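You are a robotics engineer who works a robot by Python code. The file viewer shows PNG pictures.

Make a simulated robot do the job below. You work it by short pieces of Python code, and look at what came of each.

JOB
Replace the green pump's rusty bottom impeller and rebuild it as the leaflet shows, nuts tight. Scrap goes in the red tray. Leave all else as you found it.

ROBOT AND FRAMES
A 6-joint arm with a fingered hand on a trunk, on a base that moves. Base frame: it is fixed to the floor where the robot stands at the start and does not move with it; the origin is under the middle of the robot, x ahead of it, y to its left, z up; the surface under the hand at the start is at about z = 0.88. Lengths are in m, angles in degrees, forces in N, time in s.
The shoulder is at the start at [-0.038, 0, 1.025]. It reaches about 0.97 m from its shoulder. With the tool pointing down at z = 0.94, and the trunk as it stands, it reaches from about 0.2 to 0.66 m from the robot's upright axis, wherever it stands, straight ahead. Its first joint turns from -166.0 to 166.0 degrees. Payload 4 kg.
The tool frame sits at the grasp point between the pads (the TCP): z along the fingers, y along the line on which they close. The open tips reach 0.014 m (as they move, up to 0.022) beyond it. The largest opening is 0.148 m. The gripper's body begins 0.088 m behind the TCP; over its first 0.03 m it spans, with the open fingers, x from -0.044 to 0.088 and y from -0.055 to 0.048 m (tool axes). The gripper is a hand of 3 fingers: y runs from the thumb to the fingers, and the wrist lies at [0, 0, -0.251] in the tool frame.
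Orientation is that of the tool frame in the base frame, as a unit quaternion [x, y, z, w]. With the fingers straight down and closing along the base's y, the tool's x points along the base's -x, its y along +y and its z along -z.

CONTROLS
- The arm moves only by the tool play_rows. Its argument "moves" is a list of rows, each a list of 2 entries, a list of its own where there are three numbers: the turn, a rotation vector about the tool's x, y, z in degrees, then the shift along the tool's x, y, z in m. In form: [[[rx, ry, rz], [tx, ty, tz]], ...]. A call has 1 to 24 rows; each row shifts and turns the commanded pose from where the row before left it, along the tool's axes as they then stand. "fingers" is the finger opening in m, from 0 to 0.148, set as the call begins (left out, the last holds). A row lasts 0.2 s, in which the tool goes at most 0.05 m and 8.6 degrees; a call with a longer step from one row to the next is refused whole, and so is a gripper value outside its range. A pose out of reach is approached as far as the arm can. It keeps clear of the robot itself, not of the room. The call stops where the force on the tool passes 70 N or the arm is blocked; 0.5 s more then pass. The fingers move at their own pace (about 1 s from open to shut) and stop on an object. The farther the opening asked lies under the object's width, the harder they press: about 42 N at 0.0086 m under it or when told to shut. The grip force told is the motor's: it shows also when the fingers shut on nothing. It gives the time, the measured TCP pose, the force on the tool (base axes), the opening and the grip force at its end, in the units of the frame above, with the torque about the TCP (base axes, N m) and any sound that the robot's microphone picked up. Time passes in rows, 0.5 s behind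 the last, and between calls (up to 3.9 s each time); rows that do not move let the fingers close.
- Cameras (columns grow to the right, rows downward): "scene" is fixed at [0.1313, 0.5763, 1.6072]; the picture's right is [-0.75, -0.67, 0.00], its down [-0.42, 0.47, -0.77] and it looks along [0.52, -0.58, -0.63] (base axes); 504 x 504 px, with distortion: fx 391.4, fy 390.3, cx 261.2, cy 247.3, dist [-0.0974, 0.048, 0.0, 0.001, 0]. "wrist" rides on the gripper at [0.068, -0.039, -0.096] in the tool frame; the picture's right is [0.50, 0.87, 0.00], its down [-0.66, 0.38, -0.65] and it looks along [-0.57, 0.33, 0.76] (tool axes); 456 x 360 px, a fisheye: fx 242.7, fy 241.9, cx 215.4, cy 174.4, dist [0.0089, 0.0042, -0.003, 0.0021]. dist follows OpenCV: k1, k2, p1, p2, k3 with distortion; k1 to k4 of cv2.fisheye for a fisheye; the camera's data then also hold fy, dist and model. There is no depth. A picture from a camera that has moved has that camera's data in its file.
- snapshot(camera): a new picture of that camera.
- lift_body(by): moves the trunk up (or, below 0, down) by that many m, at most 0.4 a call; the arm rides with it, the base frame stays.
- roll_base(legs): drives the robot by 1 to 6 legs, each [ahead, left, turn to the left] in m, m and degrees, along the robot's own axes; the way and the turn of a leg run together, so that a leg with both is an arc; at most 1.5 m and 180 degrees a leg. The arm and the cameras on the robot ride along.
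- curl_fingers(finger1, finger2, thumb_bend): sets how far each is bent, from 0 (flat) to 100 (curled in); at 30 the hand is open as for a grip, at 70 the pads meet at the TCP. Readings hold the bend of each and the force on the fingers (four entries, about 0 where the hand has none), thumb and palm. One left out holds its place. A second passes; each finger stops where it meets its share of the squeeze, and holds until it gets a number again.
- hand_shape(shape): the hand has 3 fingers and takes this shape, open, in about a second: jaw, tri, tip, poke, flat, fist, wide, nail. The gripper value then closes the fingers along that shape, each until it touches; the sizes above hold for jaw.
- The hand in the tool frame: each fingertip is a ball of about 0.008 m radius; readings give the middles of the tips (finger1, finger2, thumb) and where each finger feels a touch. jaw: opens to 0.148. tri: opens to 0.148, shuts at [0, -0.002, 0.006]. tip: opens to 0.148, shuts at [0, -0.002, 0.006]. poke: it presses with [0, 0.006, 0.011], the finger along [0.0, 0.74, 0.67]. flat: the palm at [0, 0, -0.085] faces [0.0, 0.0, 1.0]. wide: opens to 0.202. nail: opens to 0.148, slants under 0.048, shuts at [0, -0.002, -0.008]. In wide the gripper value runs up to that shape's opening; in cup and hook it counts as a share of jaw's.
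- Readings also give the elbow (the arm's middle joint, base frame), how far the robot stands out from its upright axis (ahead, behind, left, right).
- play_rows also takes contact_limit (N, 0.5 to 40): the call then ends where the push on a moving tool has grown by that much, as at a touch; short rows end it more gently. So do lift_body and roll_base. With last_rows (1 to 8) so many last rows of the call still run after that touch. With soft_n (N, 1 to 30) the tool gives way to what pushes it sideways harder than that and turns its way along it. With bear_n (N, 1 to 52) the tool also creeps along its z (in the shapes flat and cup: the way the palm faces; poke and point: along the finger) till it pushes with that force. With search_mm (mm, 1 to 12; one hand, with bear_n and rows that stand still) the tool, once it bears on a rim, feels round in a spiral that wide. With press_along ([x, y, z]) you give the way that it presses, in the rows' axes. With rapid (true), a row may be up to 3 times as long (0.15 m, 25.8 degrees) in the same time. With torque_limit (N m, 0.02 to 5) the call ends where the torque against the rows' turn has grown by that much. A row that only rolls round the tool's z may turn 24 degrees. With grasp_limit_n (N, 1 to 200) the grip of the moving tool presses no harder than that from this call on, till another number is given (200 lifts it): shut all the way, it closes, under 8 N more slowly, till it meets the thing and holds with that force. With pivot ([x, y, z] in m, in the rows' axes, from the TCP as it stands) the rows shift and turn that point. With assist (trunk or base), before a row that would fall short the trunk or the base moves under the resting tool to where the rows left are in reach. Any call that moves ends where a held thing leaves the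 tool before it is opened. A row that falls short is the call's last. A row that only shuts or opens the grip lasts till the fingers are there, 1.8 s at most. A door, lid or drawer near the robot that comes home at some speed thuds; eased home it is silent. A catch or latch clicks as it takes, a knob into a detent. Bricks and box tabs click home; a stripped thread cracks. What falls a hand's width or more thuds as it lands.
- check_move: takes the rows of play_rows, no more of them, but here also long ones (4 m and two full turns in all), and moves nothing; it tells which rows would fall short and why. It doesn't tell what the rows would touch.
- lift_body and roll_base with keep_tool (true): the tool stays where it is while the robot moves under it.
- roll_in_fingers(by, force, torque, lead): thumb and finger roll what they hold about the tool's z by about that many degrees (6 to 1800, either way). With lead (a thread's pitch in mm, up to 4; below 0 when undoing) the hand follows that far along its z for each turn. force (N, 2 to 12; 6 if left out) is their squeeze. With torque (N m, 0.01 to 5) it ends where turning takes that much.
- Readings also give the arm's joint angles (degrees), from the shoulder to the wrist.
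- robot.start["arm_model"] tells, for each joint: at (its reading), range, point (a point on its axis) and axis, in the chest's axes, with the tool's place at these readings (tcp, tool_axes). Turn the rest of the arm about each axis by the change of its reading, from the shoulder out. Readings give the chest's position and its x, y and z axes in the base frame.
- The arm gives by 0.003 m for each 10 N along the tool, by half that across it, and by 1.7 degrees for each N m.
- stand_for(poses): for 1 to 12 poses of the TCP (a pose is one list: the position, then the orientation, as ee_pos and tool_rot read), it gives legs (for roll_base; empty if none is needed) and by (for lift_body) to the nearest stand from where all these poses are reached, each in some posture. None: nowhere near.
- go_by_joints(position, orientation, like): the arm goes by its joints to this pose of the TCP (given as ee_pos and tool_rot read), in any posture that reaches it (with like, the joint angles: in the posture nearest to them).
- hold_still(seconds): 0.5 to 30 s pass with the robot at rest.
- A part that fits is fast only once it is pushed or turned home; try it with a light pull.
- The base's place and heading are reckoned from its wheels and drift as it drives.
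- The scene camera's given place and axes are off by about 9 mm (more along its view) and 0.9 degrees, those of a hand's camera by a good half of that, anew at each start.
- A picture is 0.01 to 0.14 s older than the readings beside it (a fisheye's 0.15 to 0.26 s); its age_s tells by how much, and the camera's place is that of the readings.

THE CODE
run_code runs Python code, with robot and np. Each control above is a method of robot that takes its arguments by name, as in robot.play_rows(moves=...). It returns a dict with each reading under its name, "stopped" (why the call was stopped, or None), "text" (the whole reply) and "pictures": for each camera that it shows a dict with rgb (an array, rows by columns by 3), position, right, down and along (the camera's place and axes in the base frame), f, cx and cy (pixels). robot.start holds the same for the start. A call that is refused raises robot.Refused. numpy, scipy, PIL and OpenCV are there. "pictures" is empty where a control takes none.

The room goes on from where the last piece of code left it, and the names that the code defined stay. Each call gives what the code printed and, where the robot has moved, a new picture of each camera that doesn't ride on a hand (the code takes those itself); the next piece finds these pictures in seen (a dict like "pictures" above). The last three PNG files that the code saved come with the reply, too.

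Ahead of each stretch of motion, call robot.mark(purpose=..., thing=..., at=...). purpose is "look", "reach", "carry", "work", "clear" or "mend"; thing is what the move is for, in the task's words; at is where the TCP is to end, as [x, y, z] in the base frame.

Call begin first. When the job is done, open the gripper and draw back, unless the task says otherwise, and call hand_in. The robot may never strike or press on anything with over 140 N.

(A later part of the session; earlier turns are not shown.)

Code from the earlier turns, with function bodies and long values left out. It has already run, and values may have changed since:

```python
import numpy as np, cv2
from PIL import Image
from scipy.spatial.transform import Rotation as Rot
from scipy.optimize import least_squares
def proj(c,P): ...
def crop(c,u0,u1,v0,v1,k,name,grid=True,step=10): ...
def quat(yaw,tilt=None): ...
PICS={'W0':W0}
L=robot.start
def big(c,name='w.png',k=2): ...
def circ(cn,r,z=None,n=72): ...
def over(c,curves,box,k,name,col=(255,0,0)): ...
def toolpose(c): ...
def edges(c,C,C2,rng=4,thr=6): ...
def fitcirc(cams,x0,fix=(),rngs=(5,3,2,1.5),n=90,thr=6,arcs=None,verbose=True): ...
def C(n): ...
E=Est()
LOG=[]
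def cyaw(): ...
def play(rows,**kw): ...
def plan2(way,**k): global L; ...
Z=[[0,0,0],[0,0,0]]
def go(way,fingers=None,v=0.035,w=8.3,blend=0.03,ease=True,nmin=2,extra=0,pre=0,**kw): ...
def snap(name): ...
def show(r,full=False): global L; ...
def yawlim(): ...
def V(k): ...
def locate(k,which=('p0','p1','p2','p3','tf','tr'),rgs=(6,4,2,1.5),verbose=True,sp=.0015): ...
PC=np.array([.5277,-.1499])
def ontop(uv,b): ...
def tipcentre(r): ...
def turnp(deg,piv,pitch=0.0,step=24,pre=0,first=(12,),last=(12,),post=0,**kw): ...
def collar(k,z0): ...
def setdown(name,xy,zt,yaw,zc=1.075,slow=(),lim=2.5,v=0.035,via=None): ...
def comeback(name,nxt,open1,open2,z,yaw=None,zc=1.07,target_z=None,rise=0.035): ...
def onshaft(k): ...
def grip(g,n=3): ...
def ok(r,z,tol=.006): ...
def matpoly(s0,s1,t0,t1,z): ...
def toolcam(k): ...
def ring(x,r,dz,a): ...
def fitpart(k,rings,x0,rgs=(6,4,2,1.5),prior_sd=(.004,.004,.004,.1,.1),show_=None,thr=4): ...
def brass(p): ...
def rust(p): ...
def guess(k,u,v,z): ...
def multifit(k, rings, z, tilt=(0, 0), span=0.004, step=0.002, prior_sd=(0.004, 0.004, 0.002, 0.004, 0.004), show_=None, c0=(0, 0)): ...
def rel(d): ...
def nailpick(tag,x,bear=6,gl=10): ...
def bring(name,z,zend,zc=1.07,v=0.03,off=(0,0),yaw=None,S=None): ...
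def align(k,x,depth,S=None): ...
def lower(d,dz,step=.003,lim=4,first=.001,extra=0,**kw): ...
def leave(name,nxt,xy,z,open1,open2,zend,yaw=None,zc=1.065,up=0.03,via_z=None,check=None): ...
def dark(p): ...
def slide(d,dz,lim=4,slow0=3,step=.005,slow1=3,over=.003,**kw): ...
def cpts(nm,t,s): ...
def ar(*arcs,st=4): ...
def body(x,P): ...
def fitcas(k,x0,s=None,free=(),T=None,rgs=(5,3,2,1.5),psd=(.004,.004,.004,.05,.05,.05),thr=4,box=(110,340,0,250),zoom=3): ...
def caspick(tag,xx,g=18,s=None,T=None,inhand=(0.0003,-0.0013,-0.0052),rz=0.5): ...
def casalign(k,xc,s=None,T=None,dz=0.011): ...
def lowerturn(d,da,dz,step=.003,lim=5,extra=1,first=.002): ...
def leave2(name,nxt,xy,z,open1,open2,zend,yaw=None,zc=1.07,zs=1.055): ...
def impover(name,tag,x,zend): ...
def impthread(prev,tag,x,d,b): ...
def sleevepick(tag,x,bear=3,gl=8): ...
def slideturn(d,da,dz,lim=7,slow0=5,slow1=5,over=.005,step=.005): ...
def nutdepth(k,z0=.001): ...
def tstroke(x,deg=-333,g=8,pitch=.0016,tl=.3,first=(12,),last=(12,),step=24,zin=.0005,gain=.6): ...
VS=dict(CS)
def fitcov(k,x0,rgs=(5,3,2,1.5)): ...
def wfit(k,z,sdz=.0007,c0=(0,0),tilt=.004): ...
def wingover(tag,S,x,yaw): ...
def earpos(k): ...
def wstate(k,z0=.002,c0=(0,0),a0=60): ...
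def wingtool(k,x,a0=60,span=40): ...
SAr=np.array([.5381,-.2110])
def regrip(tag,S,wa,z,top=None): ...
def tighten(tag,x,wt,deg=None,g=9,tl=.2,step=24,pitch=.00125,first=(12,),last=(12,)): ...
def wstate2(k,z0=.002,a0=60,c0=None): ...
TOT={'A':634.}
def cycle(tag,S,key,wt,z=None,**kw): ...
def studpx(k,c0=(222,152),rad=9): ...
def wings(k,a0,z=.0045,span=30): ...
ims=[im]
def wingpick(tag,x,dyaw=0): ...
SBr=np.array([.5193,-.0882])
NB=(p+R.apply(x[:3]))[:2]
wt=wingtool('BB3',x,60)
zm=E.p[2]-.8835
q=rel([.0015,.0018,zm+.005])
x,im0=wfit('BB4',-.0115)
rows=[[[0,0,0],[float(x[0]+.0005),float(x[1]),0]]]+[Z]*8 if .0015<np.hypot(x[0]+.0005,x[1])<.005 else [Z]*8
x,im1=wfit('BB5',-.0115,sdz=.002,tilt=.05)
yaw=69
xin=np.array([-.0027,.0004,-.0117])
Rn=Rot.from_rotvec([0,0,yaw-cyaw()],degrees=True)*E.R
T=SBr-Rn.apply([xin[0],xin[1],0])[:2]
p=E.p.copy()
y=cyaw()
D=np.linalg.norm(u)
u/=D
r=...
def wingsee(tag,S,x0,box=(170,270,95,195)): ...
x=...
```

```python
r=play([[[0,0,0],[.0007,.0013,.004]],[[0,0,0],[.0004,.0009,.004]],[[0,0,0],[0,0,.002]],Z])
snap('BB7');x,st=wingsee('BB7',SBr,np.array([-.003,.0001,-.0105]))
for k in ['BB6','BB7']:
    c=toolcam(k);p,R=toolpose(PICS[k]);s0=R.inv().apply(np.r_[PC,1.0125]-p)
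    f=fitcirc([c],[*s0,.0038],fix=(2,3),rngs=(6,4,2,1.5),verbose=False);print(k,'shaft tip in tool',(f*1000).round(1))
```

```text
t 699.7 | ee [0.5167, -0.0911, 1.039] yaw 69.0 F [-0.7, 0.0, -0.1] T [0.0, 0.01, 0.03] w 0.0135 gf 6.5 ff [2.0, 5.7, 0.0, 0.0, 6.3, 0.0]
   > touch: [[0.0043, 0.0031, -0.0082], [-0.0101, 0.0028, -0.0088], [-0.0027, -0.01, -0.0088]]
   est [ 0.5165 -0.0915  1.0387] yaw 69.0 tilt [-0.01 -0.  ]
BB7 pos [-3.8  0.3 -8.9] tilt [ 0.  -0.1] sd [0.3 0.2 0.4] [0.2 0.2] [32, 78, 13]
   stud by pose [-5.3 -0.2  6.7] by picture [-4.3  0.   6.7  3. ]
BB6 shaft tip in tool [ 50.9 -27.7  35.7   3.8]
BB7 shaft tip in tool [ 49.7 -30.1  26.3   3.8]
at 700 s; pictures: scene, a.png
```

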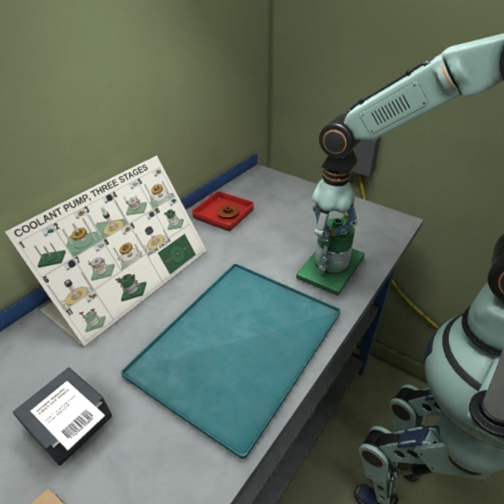

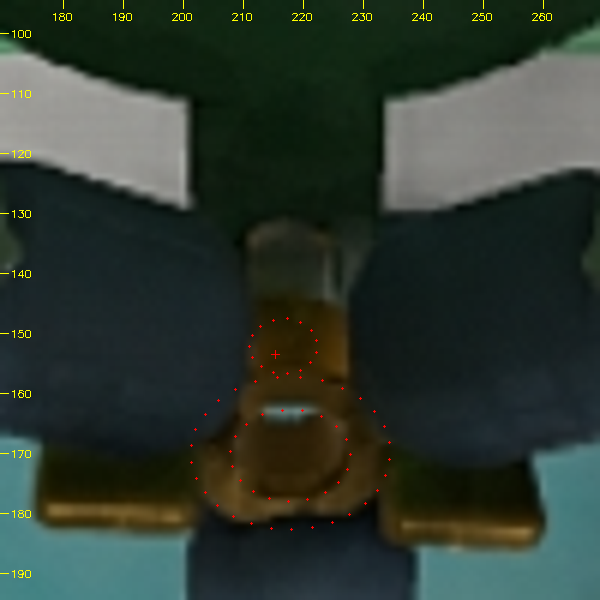

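```python
r=play([[[0,0,0],[0,0,.0025]]]*8,contact_limit=3)
snap('BB8');x,st=wingsee('BB8',SBr,np.array([-.003,.0001,-.0105]))
```

```text
t 701.8 | ee [0.5172, -0.0905, 1.0239] yaw 69.0 F [0.3, -0.7, 0.7] T [-0.01, -0.02, -0.03] w 0.0142 gf 6.0 ff [2.4, 5.9, 0.0, 0.0, 6.9, 0.1]
   > touch: [[0.0061, 0.003, -0.009], [-0.0097, 0.0027, -0.007], [-0.0016, -0.0109, -0.0091]]
   > stopped in row 8: the force on the tool changed by as much as was asked; the commanded pose now lies on the row's line, as far along as the tool got
   est [ 0.5167 -0.0915  1.0239] yaw 69.0 tilt [-0.03 -0.  ]
BB8 pos [-3.3  0.4 -9.6] tilt [-0.  -0.2] sd [0.3 0.2 0.4] [0.2 0.2] [32, 85, 14]
   stud by pose [-4.2 -1.5 -7.7] by picture [-3.2 -0.  -7.7  3. ]
at 702 s; pictures: scene, a.png
```

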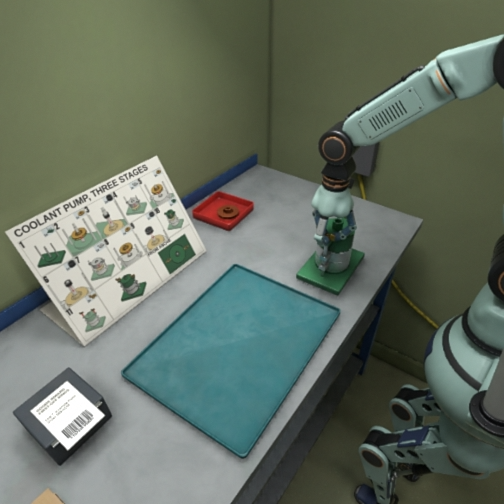

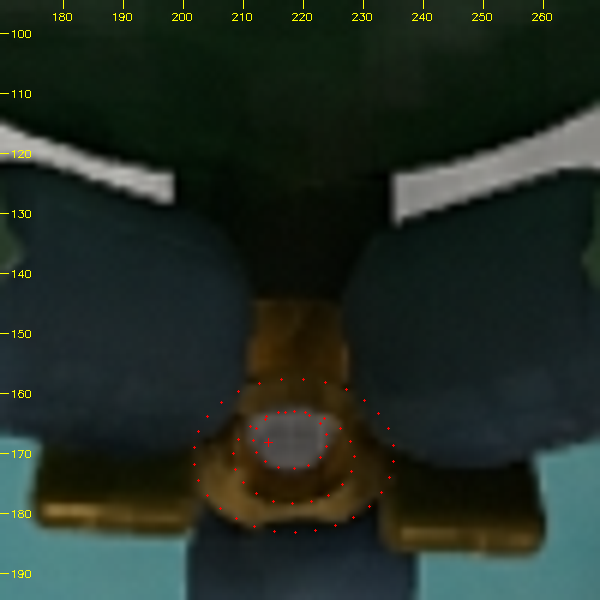

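```python
SBr=np.array([.5183,-.0881]);wt=wingtool('BB8',x,60);wa=cyaw()-wt;print(wt,wa)
robot.mark(purpose='clear',thing='second wing nut',at=[*SBr,1.066])
r=go([([*E.p[:2],1.04],None),([*SBr,1.066],None)],fingers=0.036,pre=2,v=0.02,blend=.01);snap('BB9')
robot.mark(purpose='reach',thing='second wing nut',at=[*SBr,1.0355])
show(robot.hand_shape(shape='jaw'))
r=go([([*SBr,1.0355],wa+60)],fingers=0.046,pre=3,v=0.012,extra=1)
snap('BB10');x,wt,im=wstate2('BB10',a0=60)
Image.fromarray(np.hstack([crop(PICS['BB9'],170,270,90,180,4,None),im])).save('a.png')
```

```text
64.71998892924518 4.246918725358128
t 704.5 | ee [0.5181, -0.0853, 1.0637] yaw 69.0 F [0.3, 0.2, -0.6] T [0.0, 0.01, -0.01] w 0.0369 gf 0.1 ff [0.0, 0.1, 0.0, 0.1, 0.0, 0.0]
   est [ 0.5182 -0.0874  1.065 ] yaw 69.0 tilt [ 0. -0.]
t 705.4 | ee [0.5182, -0.0853, 1.0636] yaw 69.0 F [0.3, -0.2, -0.2] T [-0.01, -0.01, 0.01] w 0.1466 gf 0.1 ff [0.1, 0.0, 0.0, 0.1, 0.0, 0.1]
t 709.4 | ee [0.519, -0.0864, 1.0352] yaw 64.3 F [-0.3, 0.0, 0.9] T [0.03, -0.02, 0.01] w 0.0456 gf 0.0 ff [0.0, 0.1, 0.0, 0.0, 0.0, 0.0]
   est [ 0.5185 -0.0877  1.0354] yaw 64.3 tilt [-0.03  0.04]
    BB10 nut [ 0.8  0.5 -0.1] stud proud mm -2.66 wing in tool 60.4 wing base 4.0
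at 709 s; pictures: scene, a.png
```

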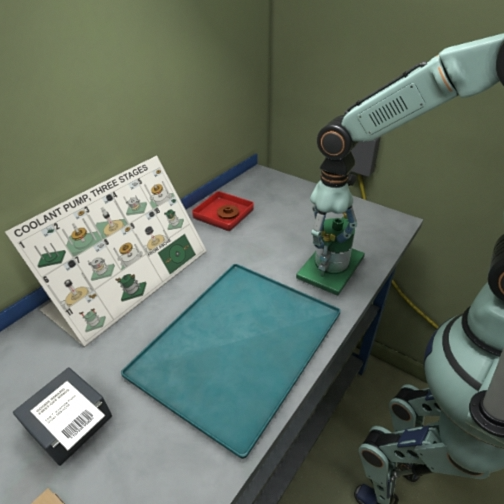

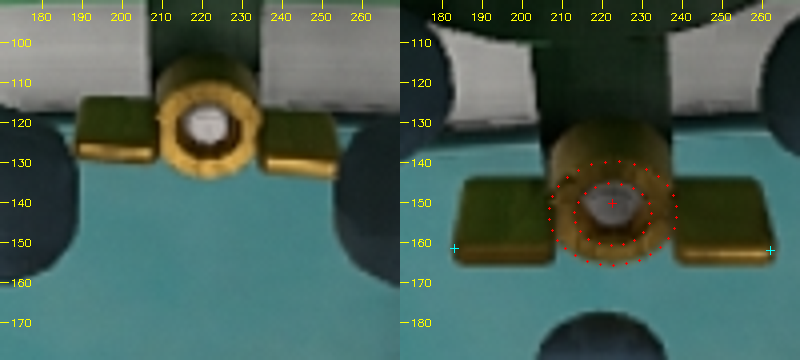

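```python
robot.mark(purpose='work',thing='second wing nut',at=[*SBr,1.0338])
lo,hi=yawlim();deg=lo+4-cyaw();w0=cyaw()-wt
a=[8,16];rem=abs(deg)-36;n=int(np.ceil(rem/24));a+=[rem/n]*n+[12]
rows=[Z,Z,Z,[[0,0,0],[0,0,.0007]]]+[[[0,0,float(v)],[0,0,float(v/360*.00125)]] for v in a]
r=play(rows,fingers=0.010,grasp_limit_n=9,torque_limit=.2)
snap('BB11');x,wt,im=wstate2('BB11',a0=56);TOT['B']=w0-(cyaw()-wt);print(TOT)
Image.fromarray(im).save('a.png')
```

```text
t 714.1 | ee [0.5185, -0.0907, 1.0346] yaw -246.4 F [0.2, -5.6, 2.2] T [-0.04, 0.08, 0.16] w 0.0174 gf 9.1 ff [7.8, 12.3, 0.0, 0.0, 8.3, 0.1]
   > touch: [[0.0059, 0.0085, 0.0059], [-0.0089, 0.0061, 0.0101], [-0.0024, -0.01, 0.0049]]
   est [ 0.5185 -0.0881  1.0336] yaw -246.6 tilt [-0.04  0.05]
    BB11 nut [-1.4 -0.7 -0.6] stud proud mm -2.23 wing in tool 62.8 wing base 50.7
{'A': np.float64(1520.7121451187336), 'B': np.float64(313.3570138665352)}
at 714 s; pictures: scene, a.png
```

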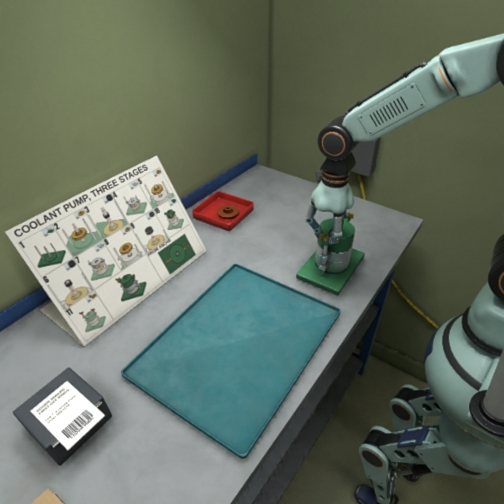

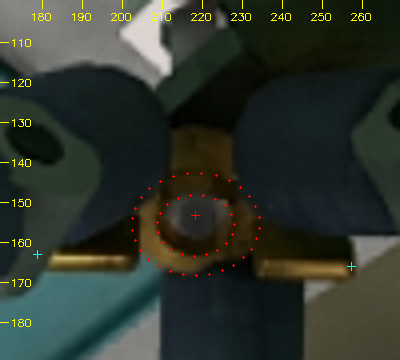

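```python
wa=cyaw()-wt
x,wt,im=regrip('BB12',SBr,wa,1.0352)
o=[np.clip(crop(PICS[k],190,255,120,185,8,None).astype(float)*1.6,0,255).astype(np.uint8) for k in ['BB10','BB11','BB12']]
Image.fromarray(np.hstack(o)).save('a.png');Image.fromarray(im).save('b.png')
```

```text
t 719.4 | ee [0.5179, -0.0884, 1.0355] yaw 50.6 F [-0.6, 0.1, 0.6] T [0.0, -0.02, 0.02] w 0.0463 gf 0.0 ff [0.0, 0.0, 0.0, 0.0, 0.1, 0.0]
   est [ 0.5182 -0.0881  1.0353] yaw 50.5 tilt [-0.07  0.05]
    BB12 nut [ 1.1 -0.5  2.7] stud proud mm -0.67 wing in tool 1.8 wing base 48.8
   expected wing in tool 0.0
at 720 s; pictures: scene, a.png, b.png
```

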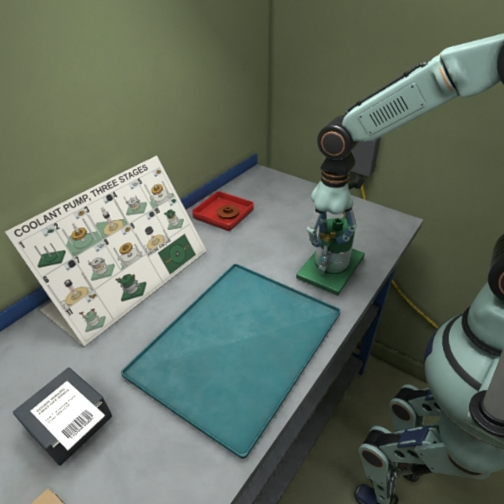

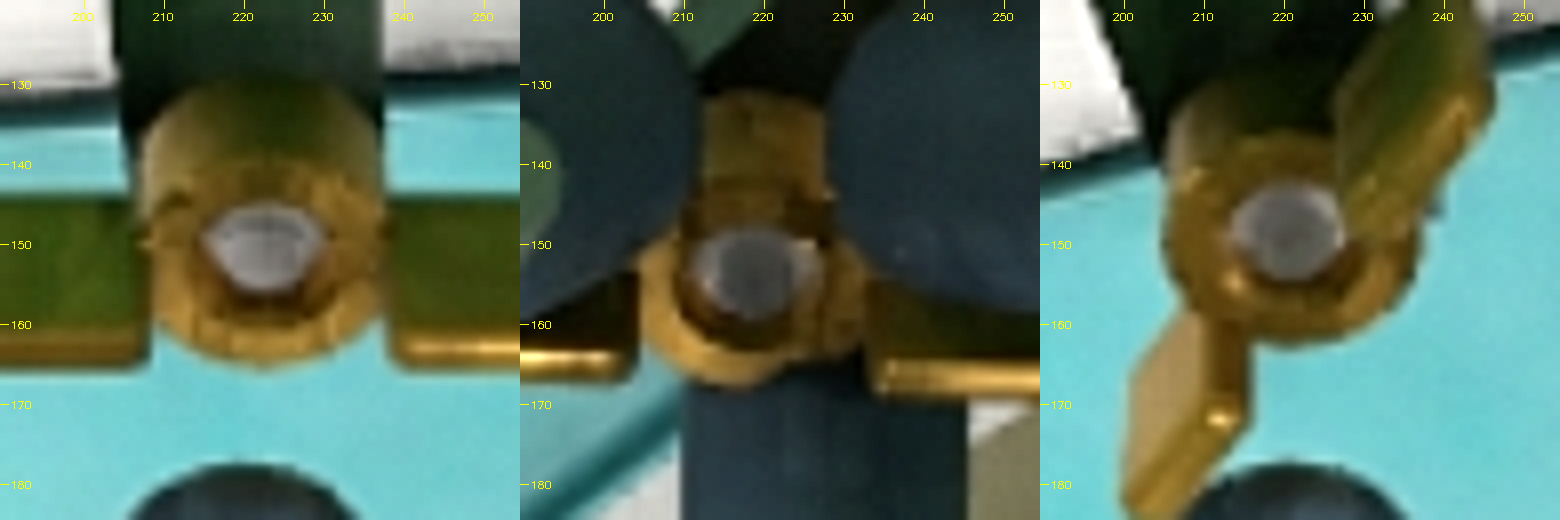

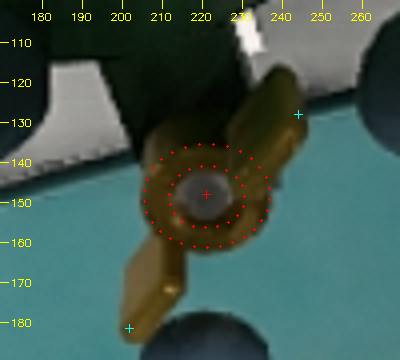

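```python
ZN=1.0345;w0=cyaw()-wt;TOT['B']+=2
r,x,wt,im=tighten('BB13',x,wt);ims=[im];TOT['B']+=w0-(cyaw()-wt);print(TOT)
if not r['stopped']:
    r,x,wt,im2=cycle('BB14',SBr,'B',wt,z=1.0345);ims+=im2
Image.fromarray(np.hstack(ims)).save('a.png')
```

```text
t 721.5 | ee [0.5221, -0.0835, 1.035] yaw 41.0 F [1.5, 2.9, -0.7] T [0.03, -0.06, 0.07] w 0.0174 gf 9.3 ff [8.5, 4.1, 0.0, 0.0, 8.2, 0.1]
   > touch: [[0.0108, 0.0068, 0.0051], [-0.0037, 0.0032, 0.0016], [0.003, -0.0132, 0.0108]]
   > stopped in row 5: the torque grew by the amount asked; the commanded pose is now the measured one
   ! pose off [ 0.0039  0.0047 -0.0003]
   est [ 0.5218 -0.084   1.0352] yaw 41.0 tilt [-0.06 -0.5 ]
code153:10: RuntimeWarning: invalid value encountered in scalar divide
  b=np.array(best);w=np.clip(b[:,0]-(b[:,0].max()*.92),0,None);return (w*b[:,1]).sum()/w.sum()
    BB13 nut [-5.1  4.3  1.9] stud proud mm 0.06 wing in tool nan wing base nan
Traceback (most recent call last):
  File "code173", line 2, in <module>
    r,x,wt,im=tighten('BB13',x,wt);ims=[im];TOT['B']+=w0-(cyaw()-wt);print(TOT)
              ~~~~~~~^^^^^^^^^^^^^
  File "code153", line 28, in tighten
    snap(tag);x,wt,im=wstate2(tag,z0=x[2],a0=wt-4);print('   ',r['fingertips']);return r,x,wt,im
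                      ~~~~~~~^^^^^^^^^^^^^^^^^^^^^
  File "code154", line 20, in wstate2
    q=(proj(c,np.array([[*(x[:2]+d*r_),x[2]-.007]]))[0]-[170,100]+.5)*4;cv2.drawMarker(im,(int(q[0]),int(q[1])),(0,255,255),0,9,1)
                                                                                           ~~~^^^^^^
ValueError: cannot convert float NaN to integer
at 721 s; pictures: scene
```

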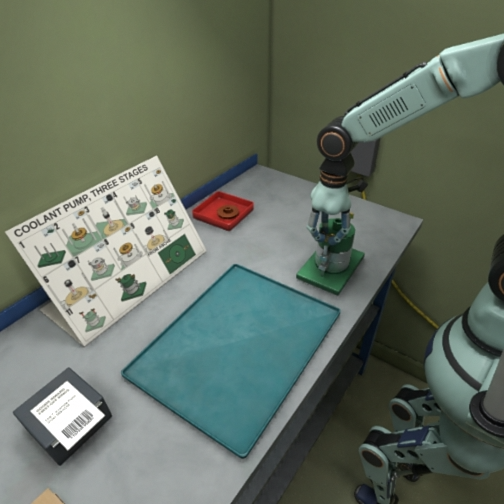

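```python
o=[np.clip(crop(PICS[k],160,290,90,210,5,None).astype(float)*1.5,0,255).astype(np.uint8) for k in ['BB12','BB13']]
Image.fromarray(np.hstack(o)).save('a.png');print(L['text']);big(PICS['BB13'],'b.png')
Image.fromarray(crop(seen['scene'],300,380,190,270,10,None)).save('c.png')
```

```text
t: 721.5
ee_pos: [0.5221, -0.0835, 1.035]
tool_rot: [-0.35, 0.937, -0.002, 0.004]
ft_force: [1.5, 2.9, -0.7]
wrist_torque: [0.03, -0.06, 0.07]
grip_width: 0.0174
gripper_force: 9.3
shape: jaw
bend: [66.0, 71.0, 66.0]
finger forces: [8.5, 4.1, 0.0, 0.0, 8.2, 0.1]
fingertips: [[0.0135, 0.0111, 0.0046], [-0.0078, 0.0038, 0.0017], [-0.0001, -0.0144, 0.0053]]
touch: [[0.0108, 0.0068, 0.0051], [-0.0037, 0.0032, 0.0016], [0.003, -0.0132, 0.0108]]
joint angles: [-10.9, 5.0, 0.0, 118.2, -2.2, 48.6, -119.1]
elbow: [0.2358, -0.1439, 1.4806]
joints allow a turn about the tool's z of: [290.0, -50.0]
trunk travel left (down, up): [-0.275, 0.042]
robot x, y, heading: [0.1435, -0.1544, -0.2]
stands out: [0.427, 0.278, 0.363, 0.26]
chest position: [0.0899, -0.154, 1.1291]
chest axes: [[0.9911, -0.0049, -0.1331], [0.0049, 1.0, -0.0005], [0.1331, -0.0002, 0.9911]]
stopped in row 5: the torque grew by the amount asked; the commanded pose is now the measured one
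at 721 s; pictures: a.png, b.png, c.png
```

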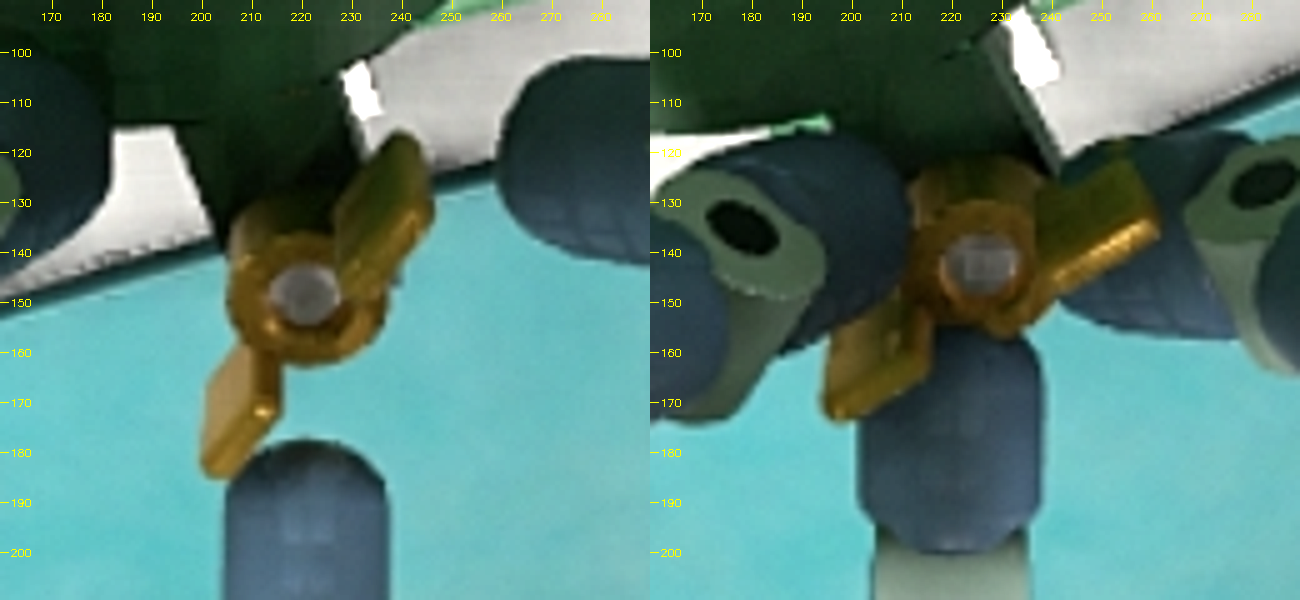

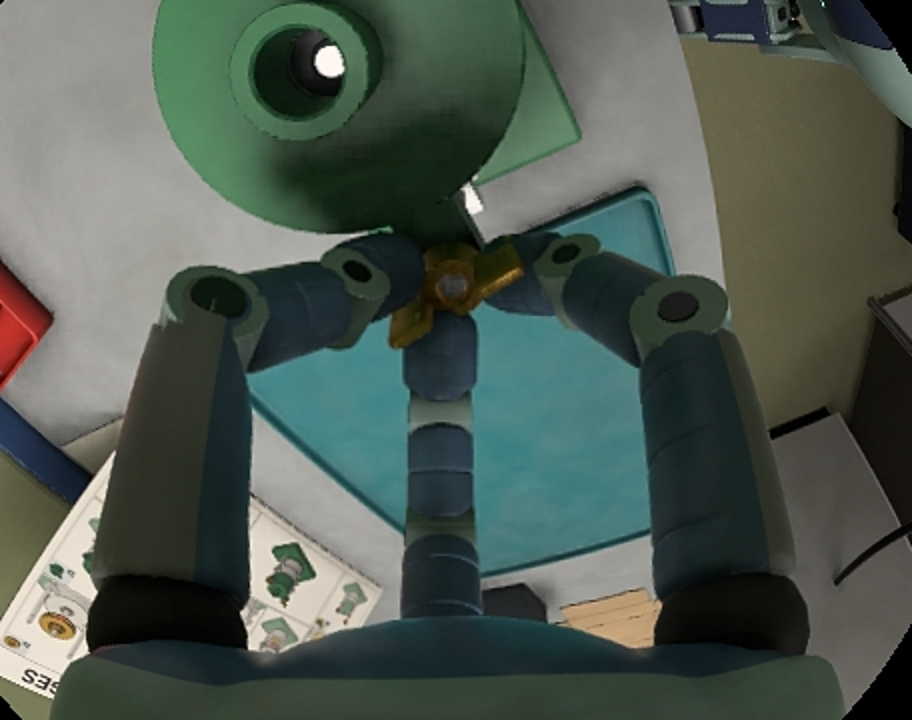

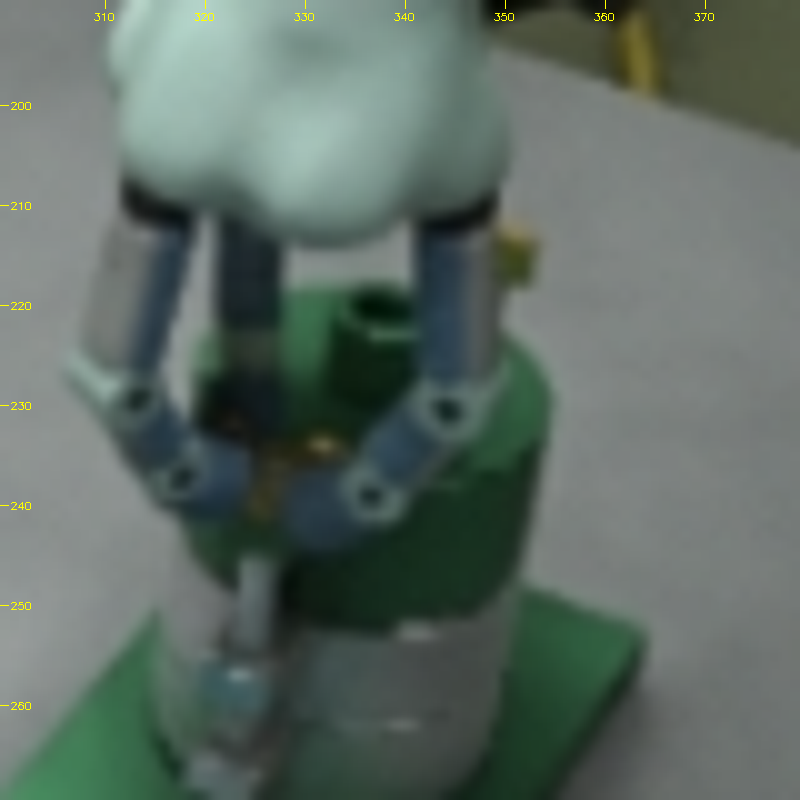

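```python
ims=[]
for k in ['BB2','BB6','BB9','Z17']:
    ims.append(np.clip(cv2.resize(PICS[k]['rgb'],None,fx=1.6,fy=1.6,interpolation=cv2.INTER_CUBIC).astype(float)*1.3,0,255).astype(np.uint8))
Image.fromarray(np.vstack([np.hstack(ims[:2]),np.hstack(ims[2:])])).save('a.png')
k='BB2';c=C(k)
cur=[circ([*PC,z],.045,n=160) for z in (.9745,1.0185,.9425,.9105)]
o=over(c,cur,(115,215,180,335),6,None);o2=np.clip(crop(c,115,215,180,335,6,None).astype(float)*1.6,0,255).astype(np.uint8)
Image.fromarray(np.hstack([o,o2])).save('b.png')
```

```text
at 721 s; pictures: a.png, b.png
```

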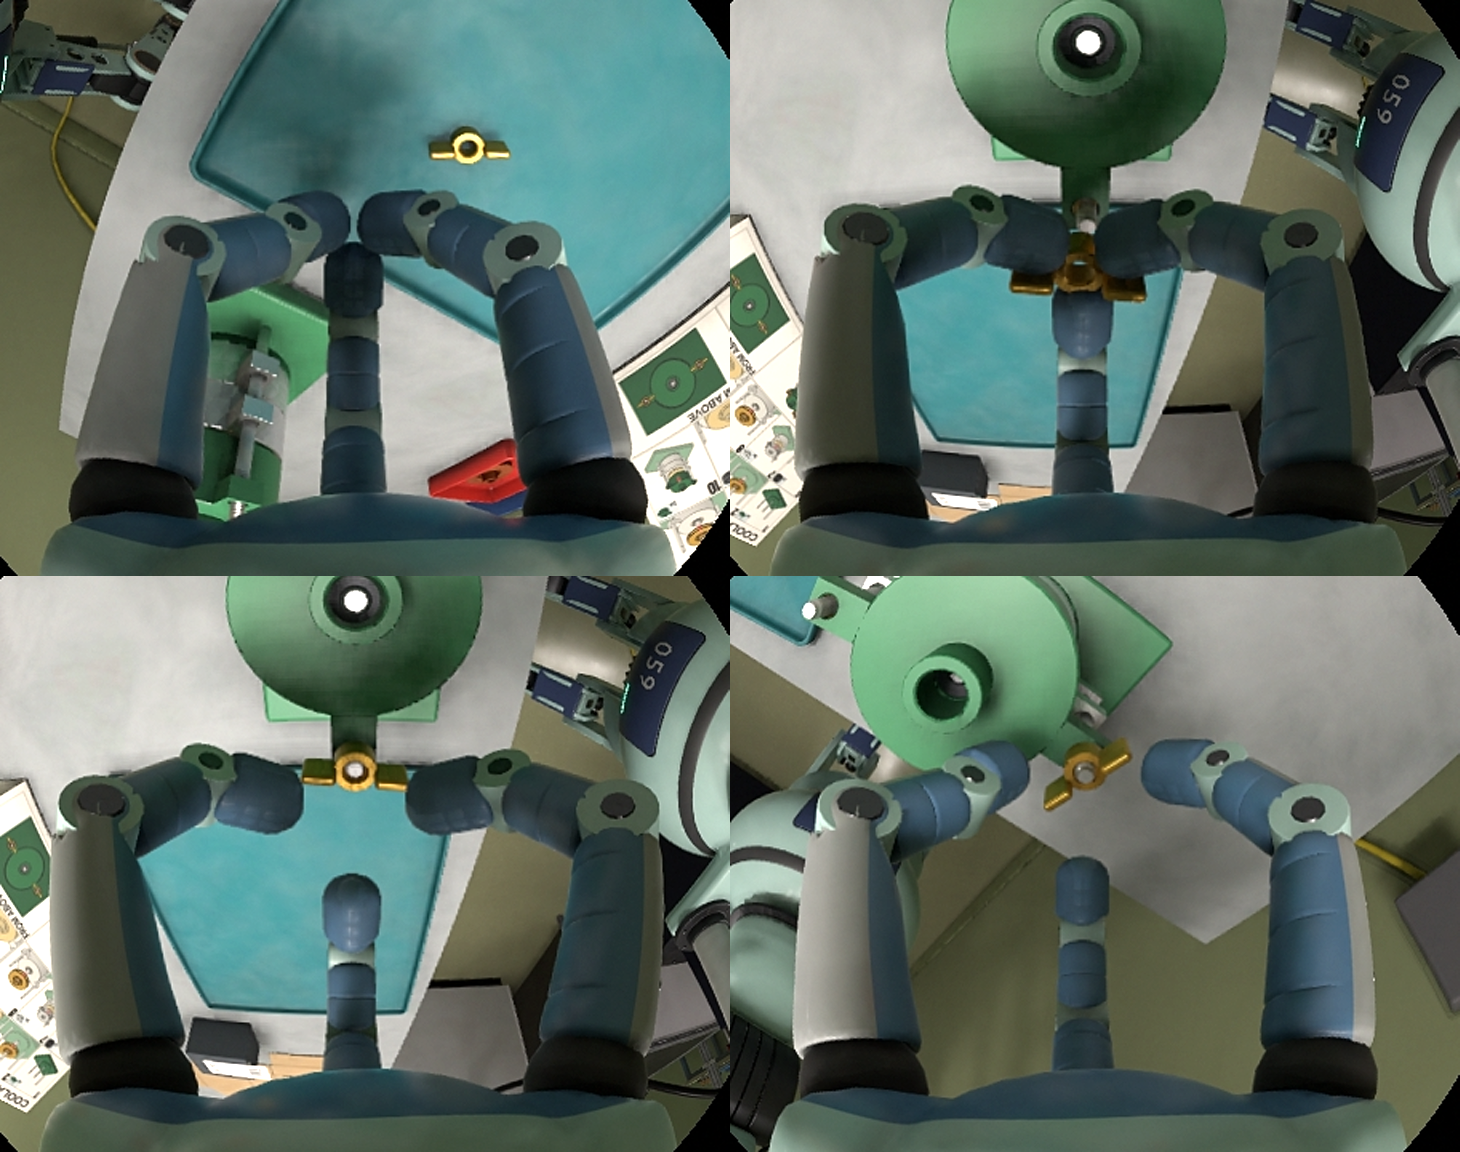

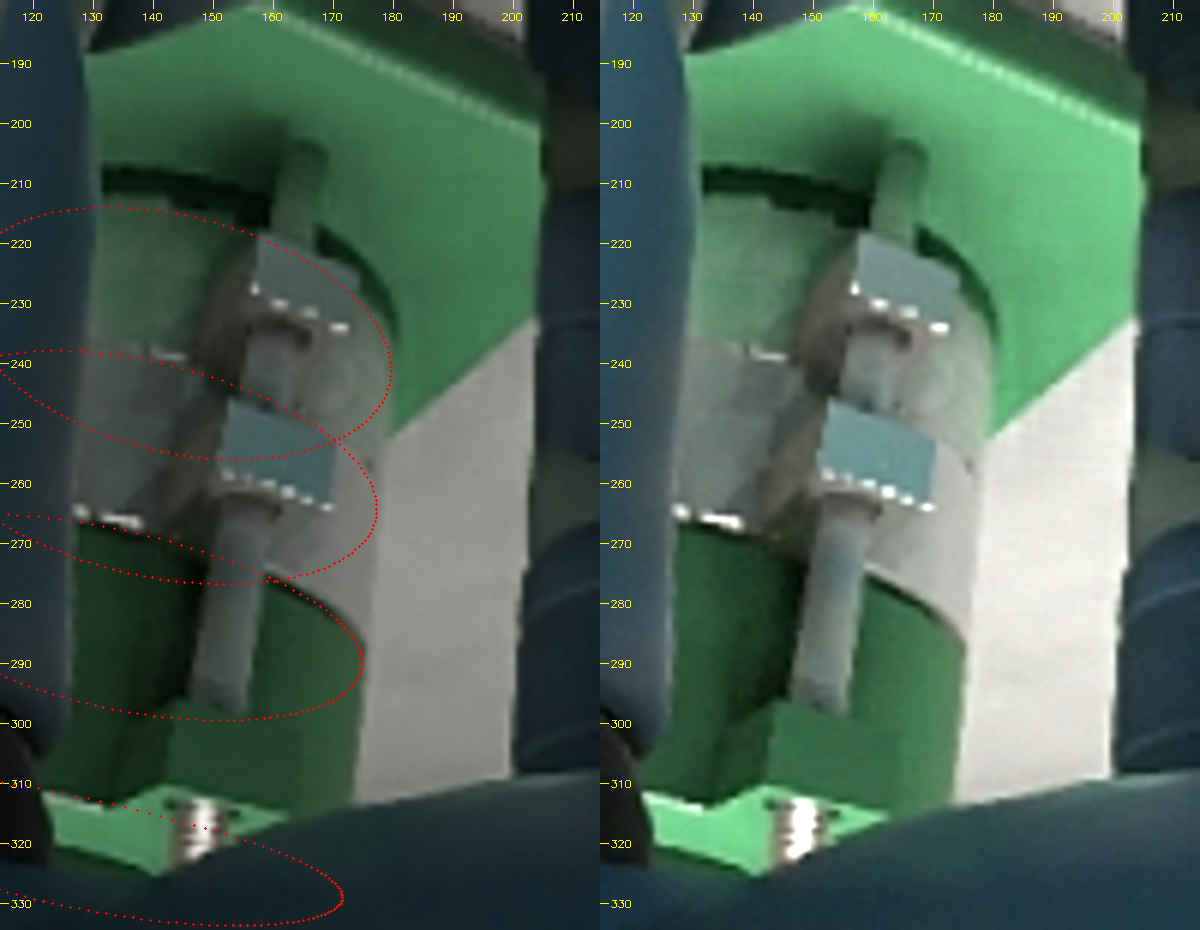

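```python
def fitcovbase(keys,show=True):
    cams=[]
    for k in keys: locate(k,sp=.0008,verbose=False);cams.append(V(k))
    s=dict(VS);s['ze']=0;s['zh']=.0205
    T={'o':ar((0,357),st=3),'h':ar((0,350),st=10),'a+':np.linspace(0,1,12),'b+':np.linspace(0,1,12),'a-':np.linspace(0,1,12),'b-':np.linspace(0,1,12),'c+':np.linspace(0,1,8),'c-':np.linspace(0,1,8)}
    x=np.array([PC[0],PC[1],1.0185,0,0,0.]);R0=Rot.from_rotvec([0,0,np.radians(98.8)])
    W=lambda x,P:x[:3]+(Rot.from_rotvec(x[3:])*R0).apply(P)
    x0=x.copy();sd0=np.array([.002,.002,.003,.04,.04,.03])
    for rg in (4,3,2,1.5):
        D=[]
        for c in cams:
            for nm,t in T.items():
                e,n,okk=edges(c,W(x,cpts(nm,t,s)),W(x,cpts(nm,t+1e-3,s)),rg,4);D.append((c,nm,t[okk],e[okk],n[okk]))
        w=max(.4,rg/5)
        def f(y):
            q=np.concatenate([((proj(c,W(y,cpts(nm,t,s)))-e)*n).sum(1) for c,nm,t,e,n in D if len(t)]);return np.r_[np.sign(q)*w*np.sqrt(np.log1p((q/w)**2))/.5,(y-x0)/sd0]
        S=least_squares(f,x,x_scale=sd0);x=S.x
    H=W(x,np.array([[.062,0,0],[-.062,0,0]]));print(keys,x[:3],np.degrees(x[3:]).round(2),'ear B z',H[0,2].round(4),'ear A z',H[1,2].round(4))
    return [over(c,[W(x,cpts(nm,t,s)) for nm,t in T.items()],(30,330,0,260),2,None) for c in cams]
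a=fitcovbase(['cover_in']);a+=fitcovbase(['cover_in','Z2']);b_=fitcovbase(['Z17']);b_=fitcovbase(['Z17','BB6','BB9'])
Image.fromarray(np.vstack([np.hstack(a),np.hstack(b_)])).save('a.png')
```

```text
['cover_in'] [ 0.5271 -0.1503  1.0185] [0.83 0.28 0.27] ear B z 1.0195 ear A z 1.0176
['cover_in', 'Z2'] [ 0.5274 -0.1507  1.0178] [0.15 0.19 0.1 ] ear B z 1.018 ear A z 1.0176
['Z17'] [ 0.5279 -0.1509  1.0183] [ 2.11  0.31 -0.45] ear B z 1.0206 ear A z 1.0159
['Z17', 'BB6', 'BB9'] [ 0.528  -0.1504  1.0189] [ 2.24  0.28 -0.39] ear B z 1.0213 ear A z 1.0165
at 721 s; pictures: a.png
```

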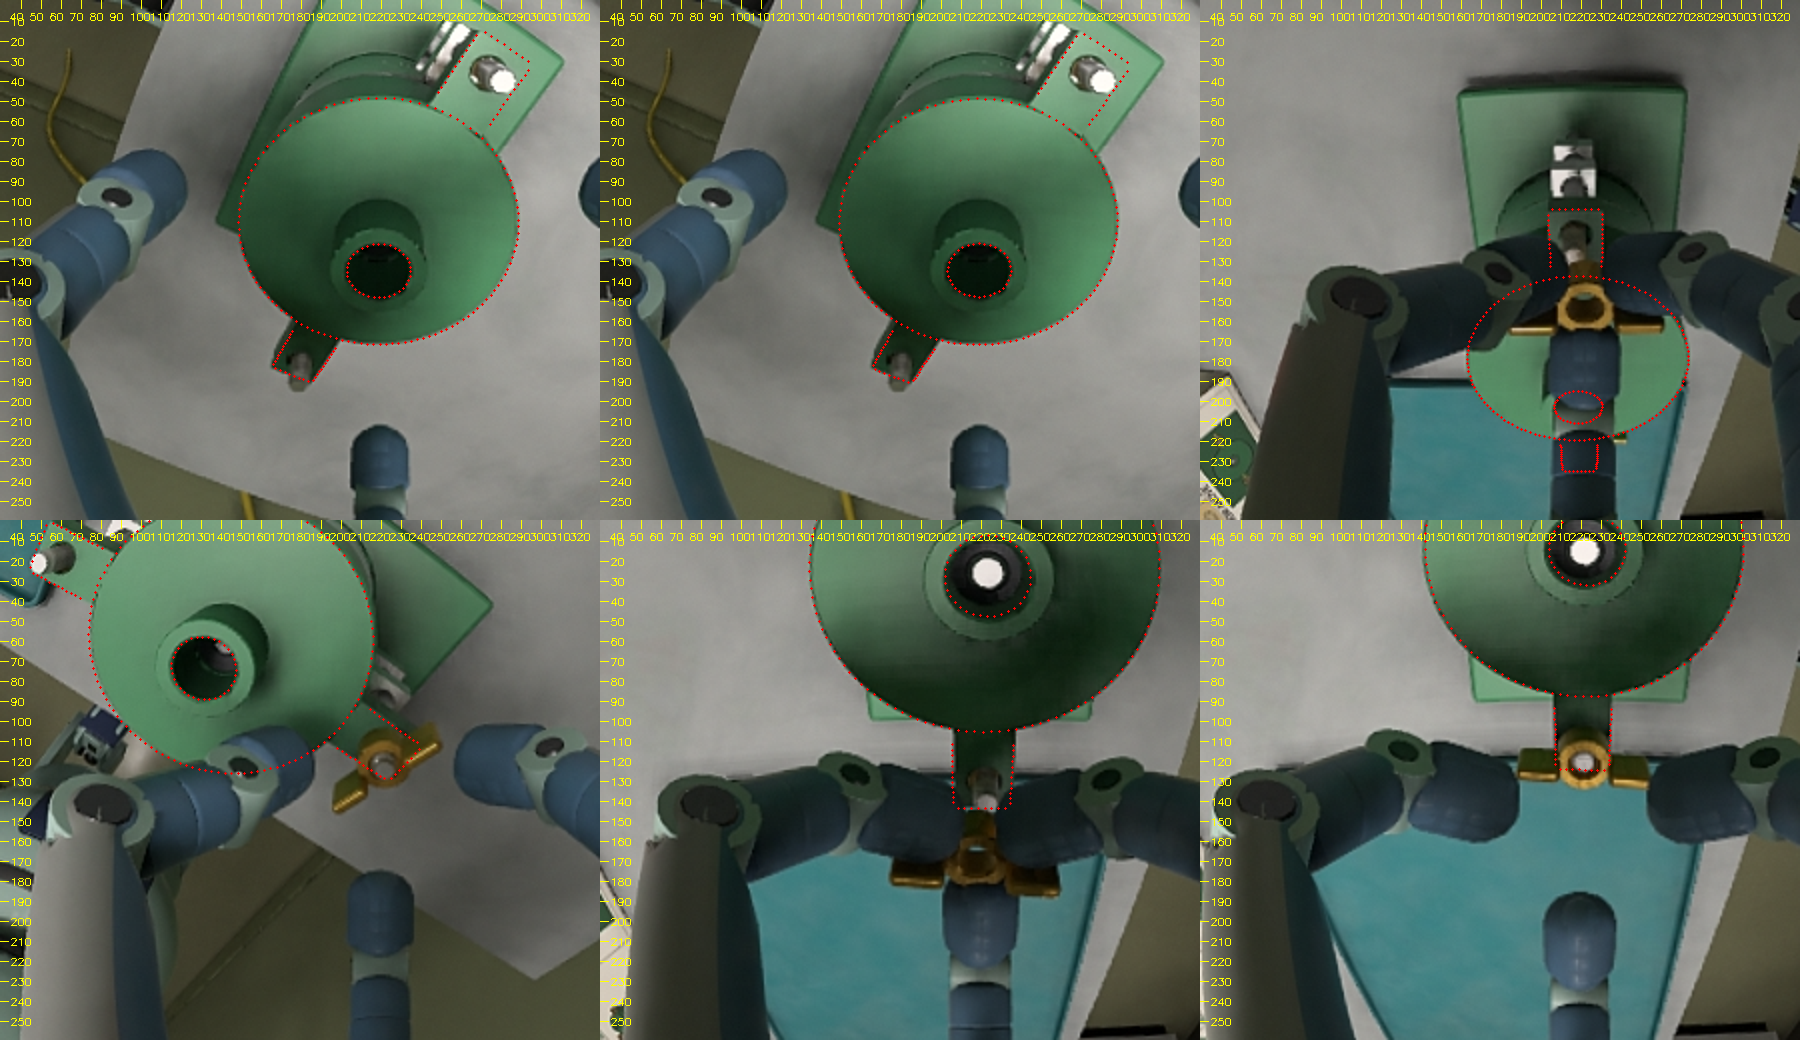

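```python
PAIR={'f1f2':(90,0),'tf1':(-30,60),'tf2':(210,120)}   # direction of the pair's middle, direction of its line (tool)
WC=.026;SC=.008+WC/2
def piv(pair): a=np.radians(PAIR[pair][0]);return np.array([np.cos(a),np.sin(a)])*SC/2
def Ryaw(y): return Rot.from_rotvec([0,0,y],degrees=True)*Rot.from_rotvec([0,np.pi,0])
def tcp_for(S,pair,y): return S-Ryaw(y).apply([*piv(pair),0])[:2]
def swing(T,y,zc=1.062,z=1.055,fingers=None,extra=2):
    """short hop at height zc with a large turn of the wrist"""
    y0=cyaw();dy=y-y0;p=E.p.copy();D=np.linalg.norm(T-p[:2]);n=max(2,int(np.ceil(D/.03))+1)
    share=np.sign(dy)*min(abs(dy),8.2*(n+1));rest=dy-share
    rows=plan2([([*T,zc],y0+share)],v=.03,ease=True)
    if abs(rest)>1:
        m=int(np.ceil((abs(rest)-10)/24));a=[(abs(rest)-10)/m]*m+[10] if m>0 else [abs(rest)]
        rows+=[[[0,0,float(-np.sign(rest)*v)],[0,0,0]] for v in a]
    rows+=[[[0,0,0],[0,0,zc-z]]]+[Z]*extra
    kw={} if fingers is None else dict(fingers=fingers)
    return play(rows,**kw)
print((Ryaw(cyaw())*E.R.inv()).magnitude()*57.3)
robot.mark(purpose='mend',thing='first wing nut',at=[*SAr,1.0355])
r=go([([*E.p[:2],1.045],None),([*SBr,1.063],None)],fingers=0.046,pre=2,v=.015,blend=.006);snap('BB15')
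y=-192;T=tcp_for(SAr,'tf1',y)
r=swing(T,y,zc=1.063,z=1.055,fingers=WC);snap('AA0');print(r['fingertips'])
def wingfar(k,S,ztop,a0,span=40):
    p,R=toolpose(PICS[k]);s0=R.inv().apply(np.r_[S,ztop]-p);c=toolcam(k);uv=proj(c,s0[None]+[0,0,-.002])[0]
    u,v=studpx(k,c0=uv,rad=6);zs=p[2]-1.0325;s=guess(k,u,v,zs);x=np.r_[s[:2],p[2]-ztop]
    wt=wingtool(k,x,a0,span=span);M=R.as_matrix();y=np.degrees(np.arctan2(-M[1,0],-M[0,0]))
    print('   ',k,'nut',(x*1000).round(1),'by pose',(s0*1000).round(1),'wing in tool',round(wt,1),'wing base',round((y-wt)%180,1))
    box=(int(uv[0])-55,int(uv[0])+55,int(uv[1])-50,int(uv[1])+50)
    im=over(c,[circ(x,.008,n=30),s[None]],box,4,None);d=np.array([np.cos(np.radians(wt)),np.sin(np.radians(wt))])
    for r_ in(-.019,.019):
        q=(proj(c,np.array([[*(x[:2]+d*r_),x[2]-.0075]]))[0]-[box[0],box[2]]+.5)*4;cv2.drawMarker(im,(int(q[0]),int(q[1])),(0,255,255),0,9,1)
    return x,wt,im
xb,wtb,im0=wingfar('BB15',SBr,1.033,20)
x,wt,im1=wingfar('AA0',SAr,1.0287,175);print('pivot',piv('tf1'))
Image.fromarray(np.hstack([im0,im1])).save('a.png')
```

```text
0.6401245684157463
Traceback (most recent call last):
  File "code177", line 19, in <module>
    r=go([([*E.p[:2],1.045],None),([*SBr,1.063],None)],fingers=0.046,pre=2,v=.015,blend=.006);snap('BB15')
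  File "code15", line 42, in go
    rows=[Z]*pre+plan2(way,v=v,w=w,blend=blend,ease=ease,nmin=nmin)+[Z]*extra
                 ~~~~~^^^^^^^^^^^^^^^^^^^^^^^^^^^^^^^^^^^^^^^^^^^^^
  File "code15", line 38, in plan2
    try: return rows_from(plan(way,**k))
                          ~~~~^^^^^^^^^
  File "code7", line 33, in plan
    return [(y[:3],Ryaw(y[3],y[4:])) for y in Y]
                   ~~~~^^^^^^^^^^^^
TypeError: Ryaw() takes 1 positional argument but 2 were given
at 721 s; pictures: none, as the robot has not moved
```

```python
def Ryaw(yaw,tilt=None):
    return Rot.from_quat(quat(yaw,tilt))
print((Ryaw(cyaw())*E.R.inv()).magnitude()*57.3, Ryaw(0).as_matrix().round(2))
robot.mark(purpose='mend',thing='first wing nut',at=[*SAr,1.0355])
r=go([([*E.p[:2],1.045],None),([*SBr,1.063],None)],fingers=0.046,pre=2,v=.015,blend=.006);snap('BB15')
y=-192;T=tcp_for(SAr,'tf1',y)
r=swing(T,y,zc=1.063,z=1.055,fingers=WC);snap('AA0');print(r['fingertips'])
def wingfar(k,S,ztop,a0,span=40):
    p,R=toolpose(PICS[k]);s0=R.inv().apply(np.r_[S,ztop]-p);c=toolcam(k);uv=proj(c,s0[None]+[0,0,-.002])[0]
    u,v=studpx(k,c0=uv,rad=6);zs=p[2]-1.0325;s=guess(k,u,v,zs);x=np.r_[s[:2],p[2]-ztop]
    wt=wingtool(k,x,a0,span=span);M=R.as_matrix();y=np.degrees(np.arctan2(-M[1,0],-M[0,0]))
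    print('   ',k,'nut',(x*1000).round(1),'by pose',(s0*1000).round(1),'wing in tool',round(wt,1),'wing base',round((y-wt)%180,1))
    box=(int(uv[0])-55,int(uv[0])+55,int(uv[1])-50,int(uv[1])+50)
    im=over(c,[circ(x,.008,n=30),s[None]],box,4,None);d=np.array([np.cos(np.radians(wt)),np.sin(np.radians(wt))])
    if np.isfinite(wt):
      for r_ in(-.019,.019):
        q=(proj(c,np.array([[*(x[:2]+d*r_),x[2]-.0075]]))[0]-[box[0],box[2]]+.5)*4;cv2.drawMarker(im,(int(q[0]),int(q[1])),(0,255,255),0,9,1)
    return x,wt,im
xb,wtb,im0=wingfar('BB15',SBr,1.033,20)
x,wt,im1=wingfar('AA0',SAr,1.0287,175);print('pivot',piv('tf1'))
Image.fromarray(np.hstack([im0,im1])).save('a.png')
```

```text
0.6401245684157514 [[-1.  0.  0.]
 [ 0.  1.  0.]
 [ 0.  0. -1.]]
t 724.2 | ee [0.5163, -0.089, 1.0624] yaw 40.5 F [-0.4, -1.0, 1.7] T [0.05, 0.0, -0.02] w 0.0472 gf 0.0 ff [0.0, 0.0, 0.0, 0.0, 0.0, 0.0]
   est [ 0.5175 -0.0884  1.0626] yaw 40.9 tilt [-0.1   0.01]
t 728.1 | ee [0.5284, -0.2143, 1.0563] yaw -192.2 F [0.5, -0.3, -0.5] T [0.01, 0.01, 0.01] w 0.0255 gf 0.1 ff [0.0, 0.1, 0.0, 0.0, 0.0, 0.0]
   > mean force: [0.14, 0.01, 0.1]
   est [ 0.5282 -0.2143  1.0556] yaw -192.0 tilt [-0.03  0.07]
[[0.0176, 0.0109, 0.0055], [-0.018, 0.0097, 0.0061], [0.0004, -0.0214, 0.0065]]
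    BB15 nut [-2.4 -0.  30.4] by pose [-2.9 -0.  30.4] wing in tool 22.8 wing base 17.7
    AA0 nut [ 8.  -5.4 27. ] by pose [ 8.3 -6.8 27. ] wing in tool 174.1 wing base 173.6
pivot [ 0.0091 -0.0052]
at 728 s; pictures: scene, a.png
```

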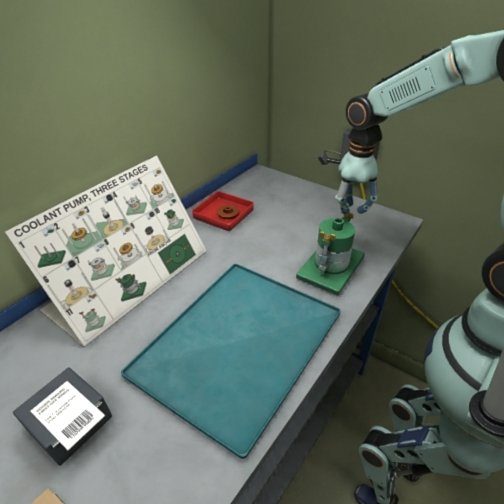

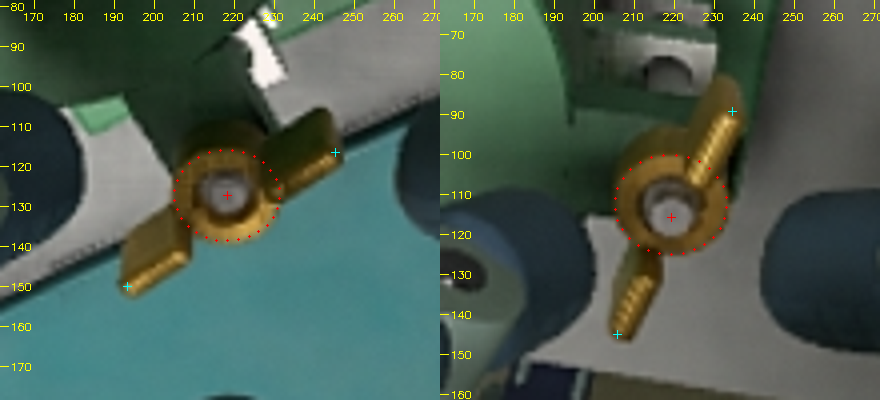

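```python
def down_to(z,d=(0,0),lim=3):
    dz=E.p[2]-z;n=int(np.ceil(dz/.005))
    rows=[[[0,0,0],[float(d[0]),float(d[1]),dz/n]]]+[[[0,0,0],[0,0,dz/n]]]*(n-1)
    return play(rows,contact_limit=lim,grasp_limit_n=45)
pv=piv('tf1')
r=down_to(1.0355,(x[:2]-pv)*.7)
if not r['stopped']:
    r=turnp(197,pv,pitch=0,step=8.4,first=(),last=(4,),torque_limit=.5)
snap('AA1');print(r['fingertips'])
x,wt,im1=wingfar('AA1',SAr,1.0293,24)
Image.fromarray(im1).save('a.png');big(PICS['AA1'],'b.png')
```

```text
t 729.4 | ee [0.5264, -0.2135, 1.0334] yaw -192.2 F [-0.5, -0.4, -1.1] T [0.01, 0.03, -0.02] w 0.0255 gf 0.0 ff [0.1, 0.1, 0.1, 0.0, 0.1, 0.0]
   est [ 0.5272 -0.2141  1.0349] yaw -192.1 tilt [0.01 0.21]
t 734.7 | ee [0.5459, -0.2047, 1.0349] yaw 4.6 F [-0.7, 0.1, 0.0] T [0.01, -0.02, -0.03] w 0.0254 gf 0.1 ff [1.1, 0.1, 0.1, 0.0, 1.5, 0.0]
   > touch: [[0.0233, 0.0059, 0.0048], -, [-0.003, -0.0147, 0.0064]]
   est [ 0.5458 -0.2048  1.0348] yaw 4.8 tilt [0.03 0.31]
[[0.019, 0.0099, 0.0058], [-0.018, 0.0097, 0.0061], [0.0004, -0.0214, 0.0065]]
    AA1 nut [ 9.  -5.2  5.4] by pose [ 7.6 -5.9  5.5] wing in tool 30.3 wing base 154.3
at 735 s; pictures: scene, a.png, b.png
```

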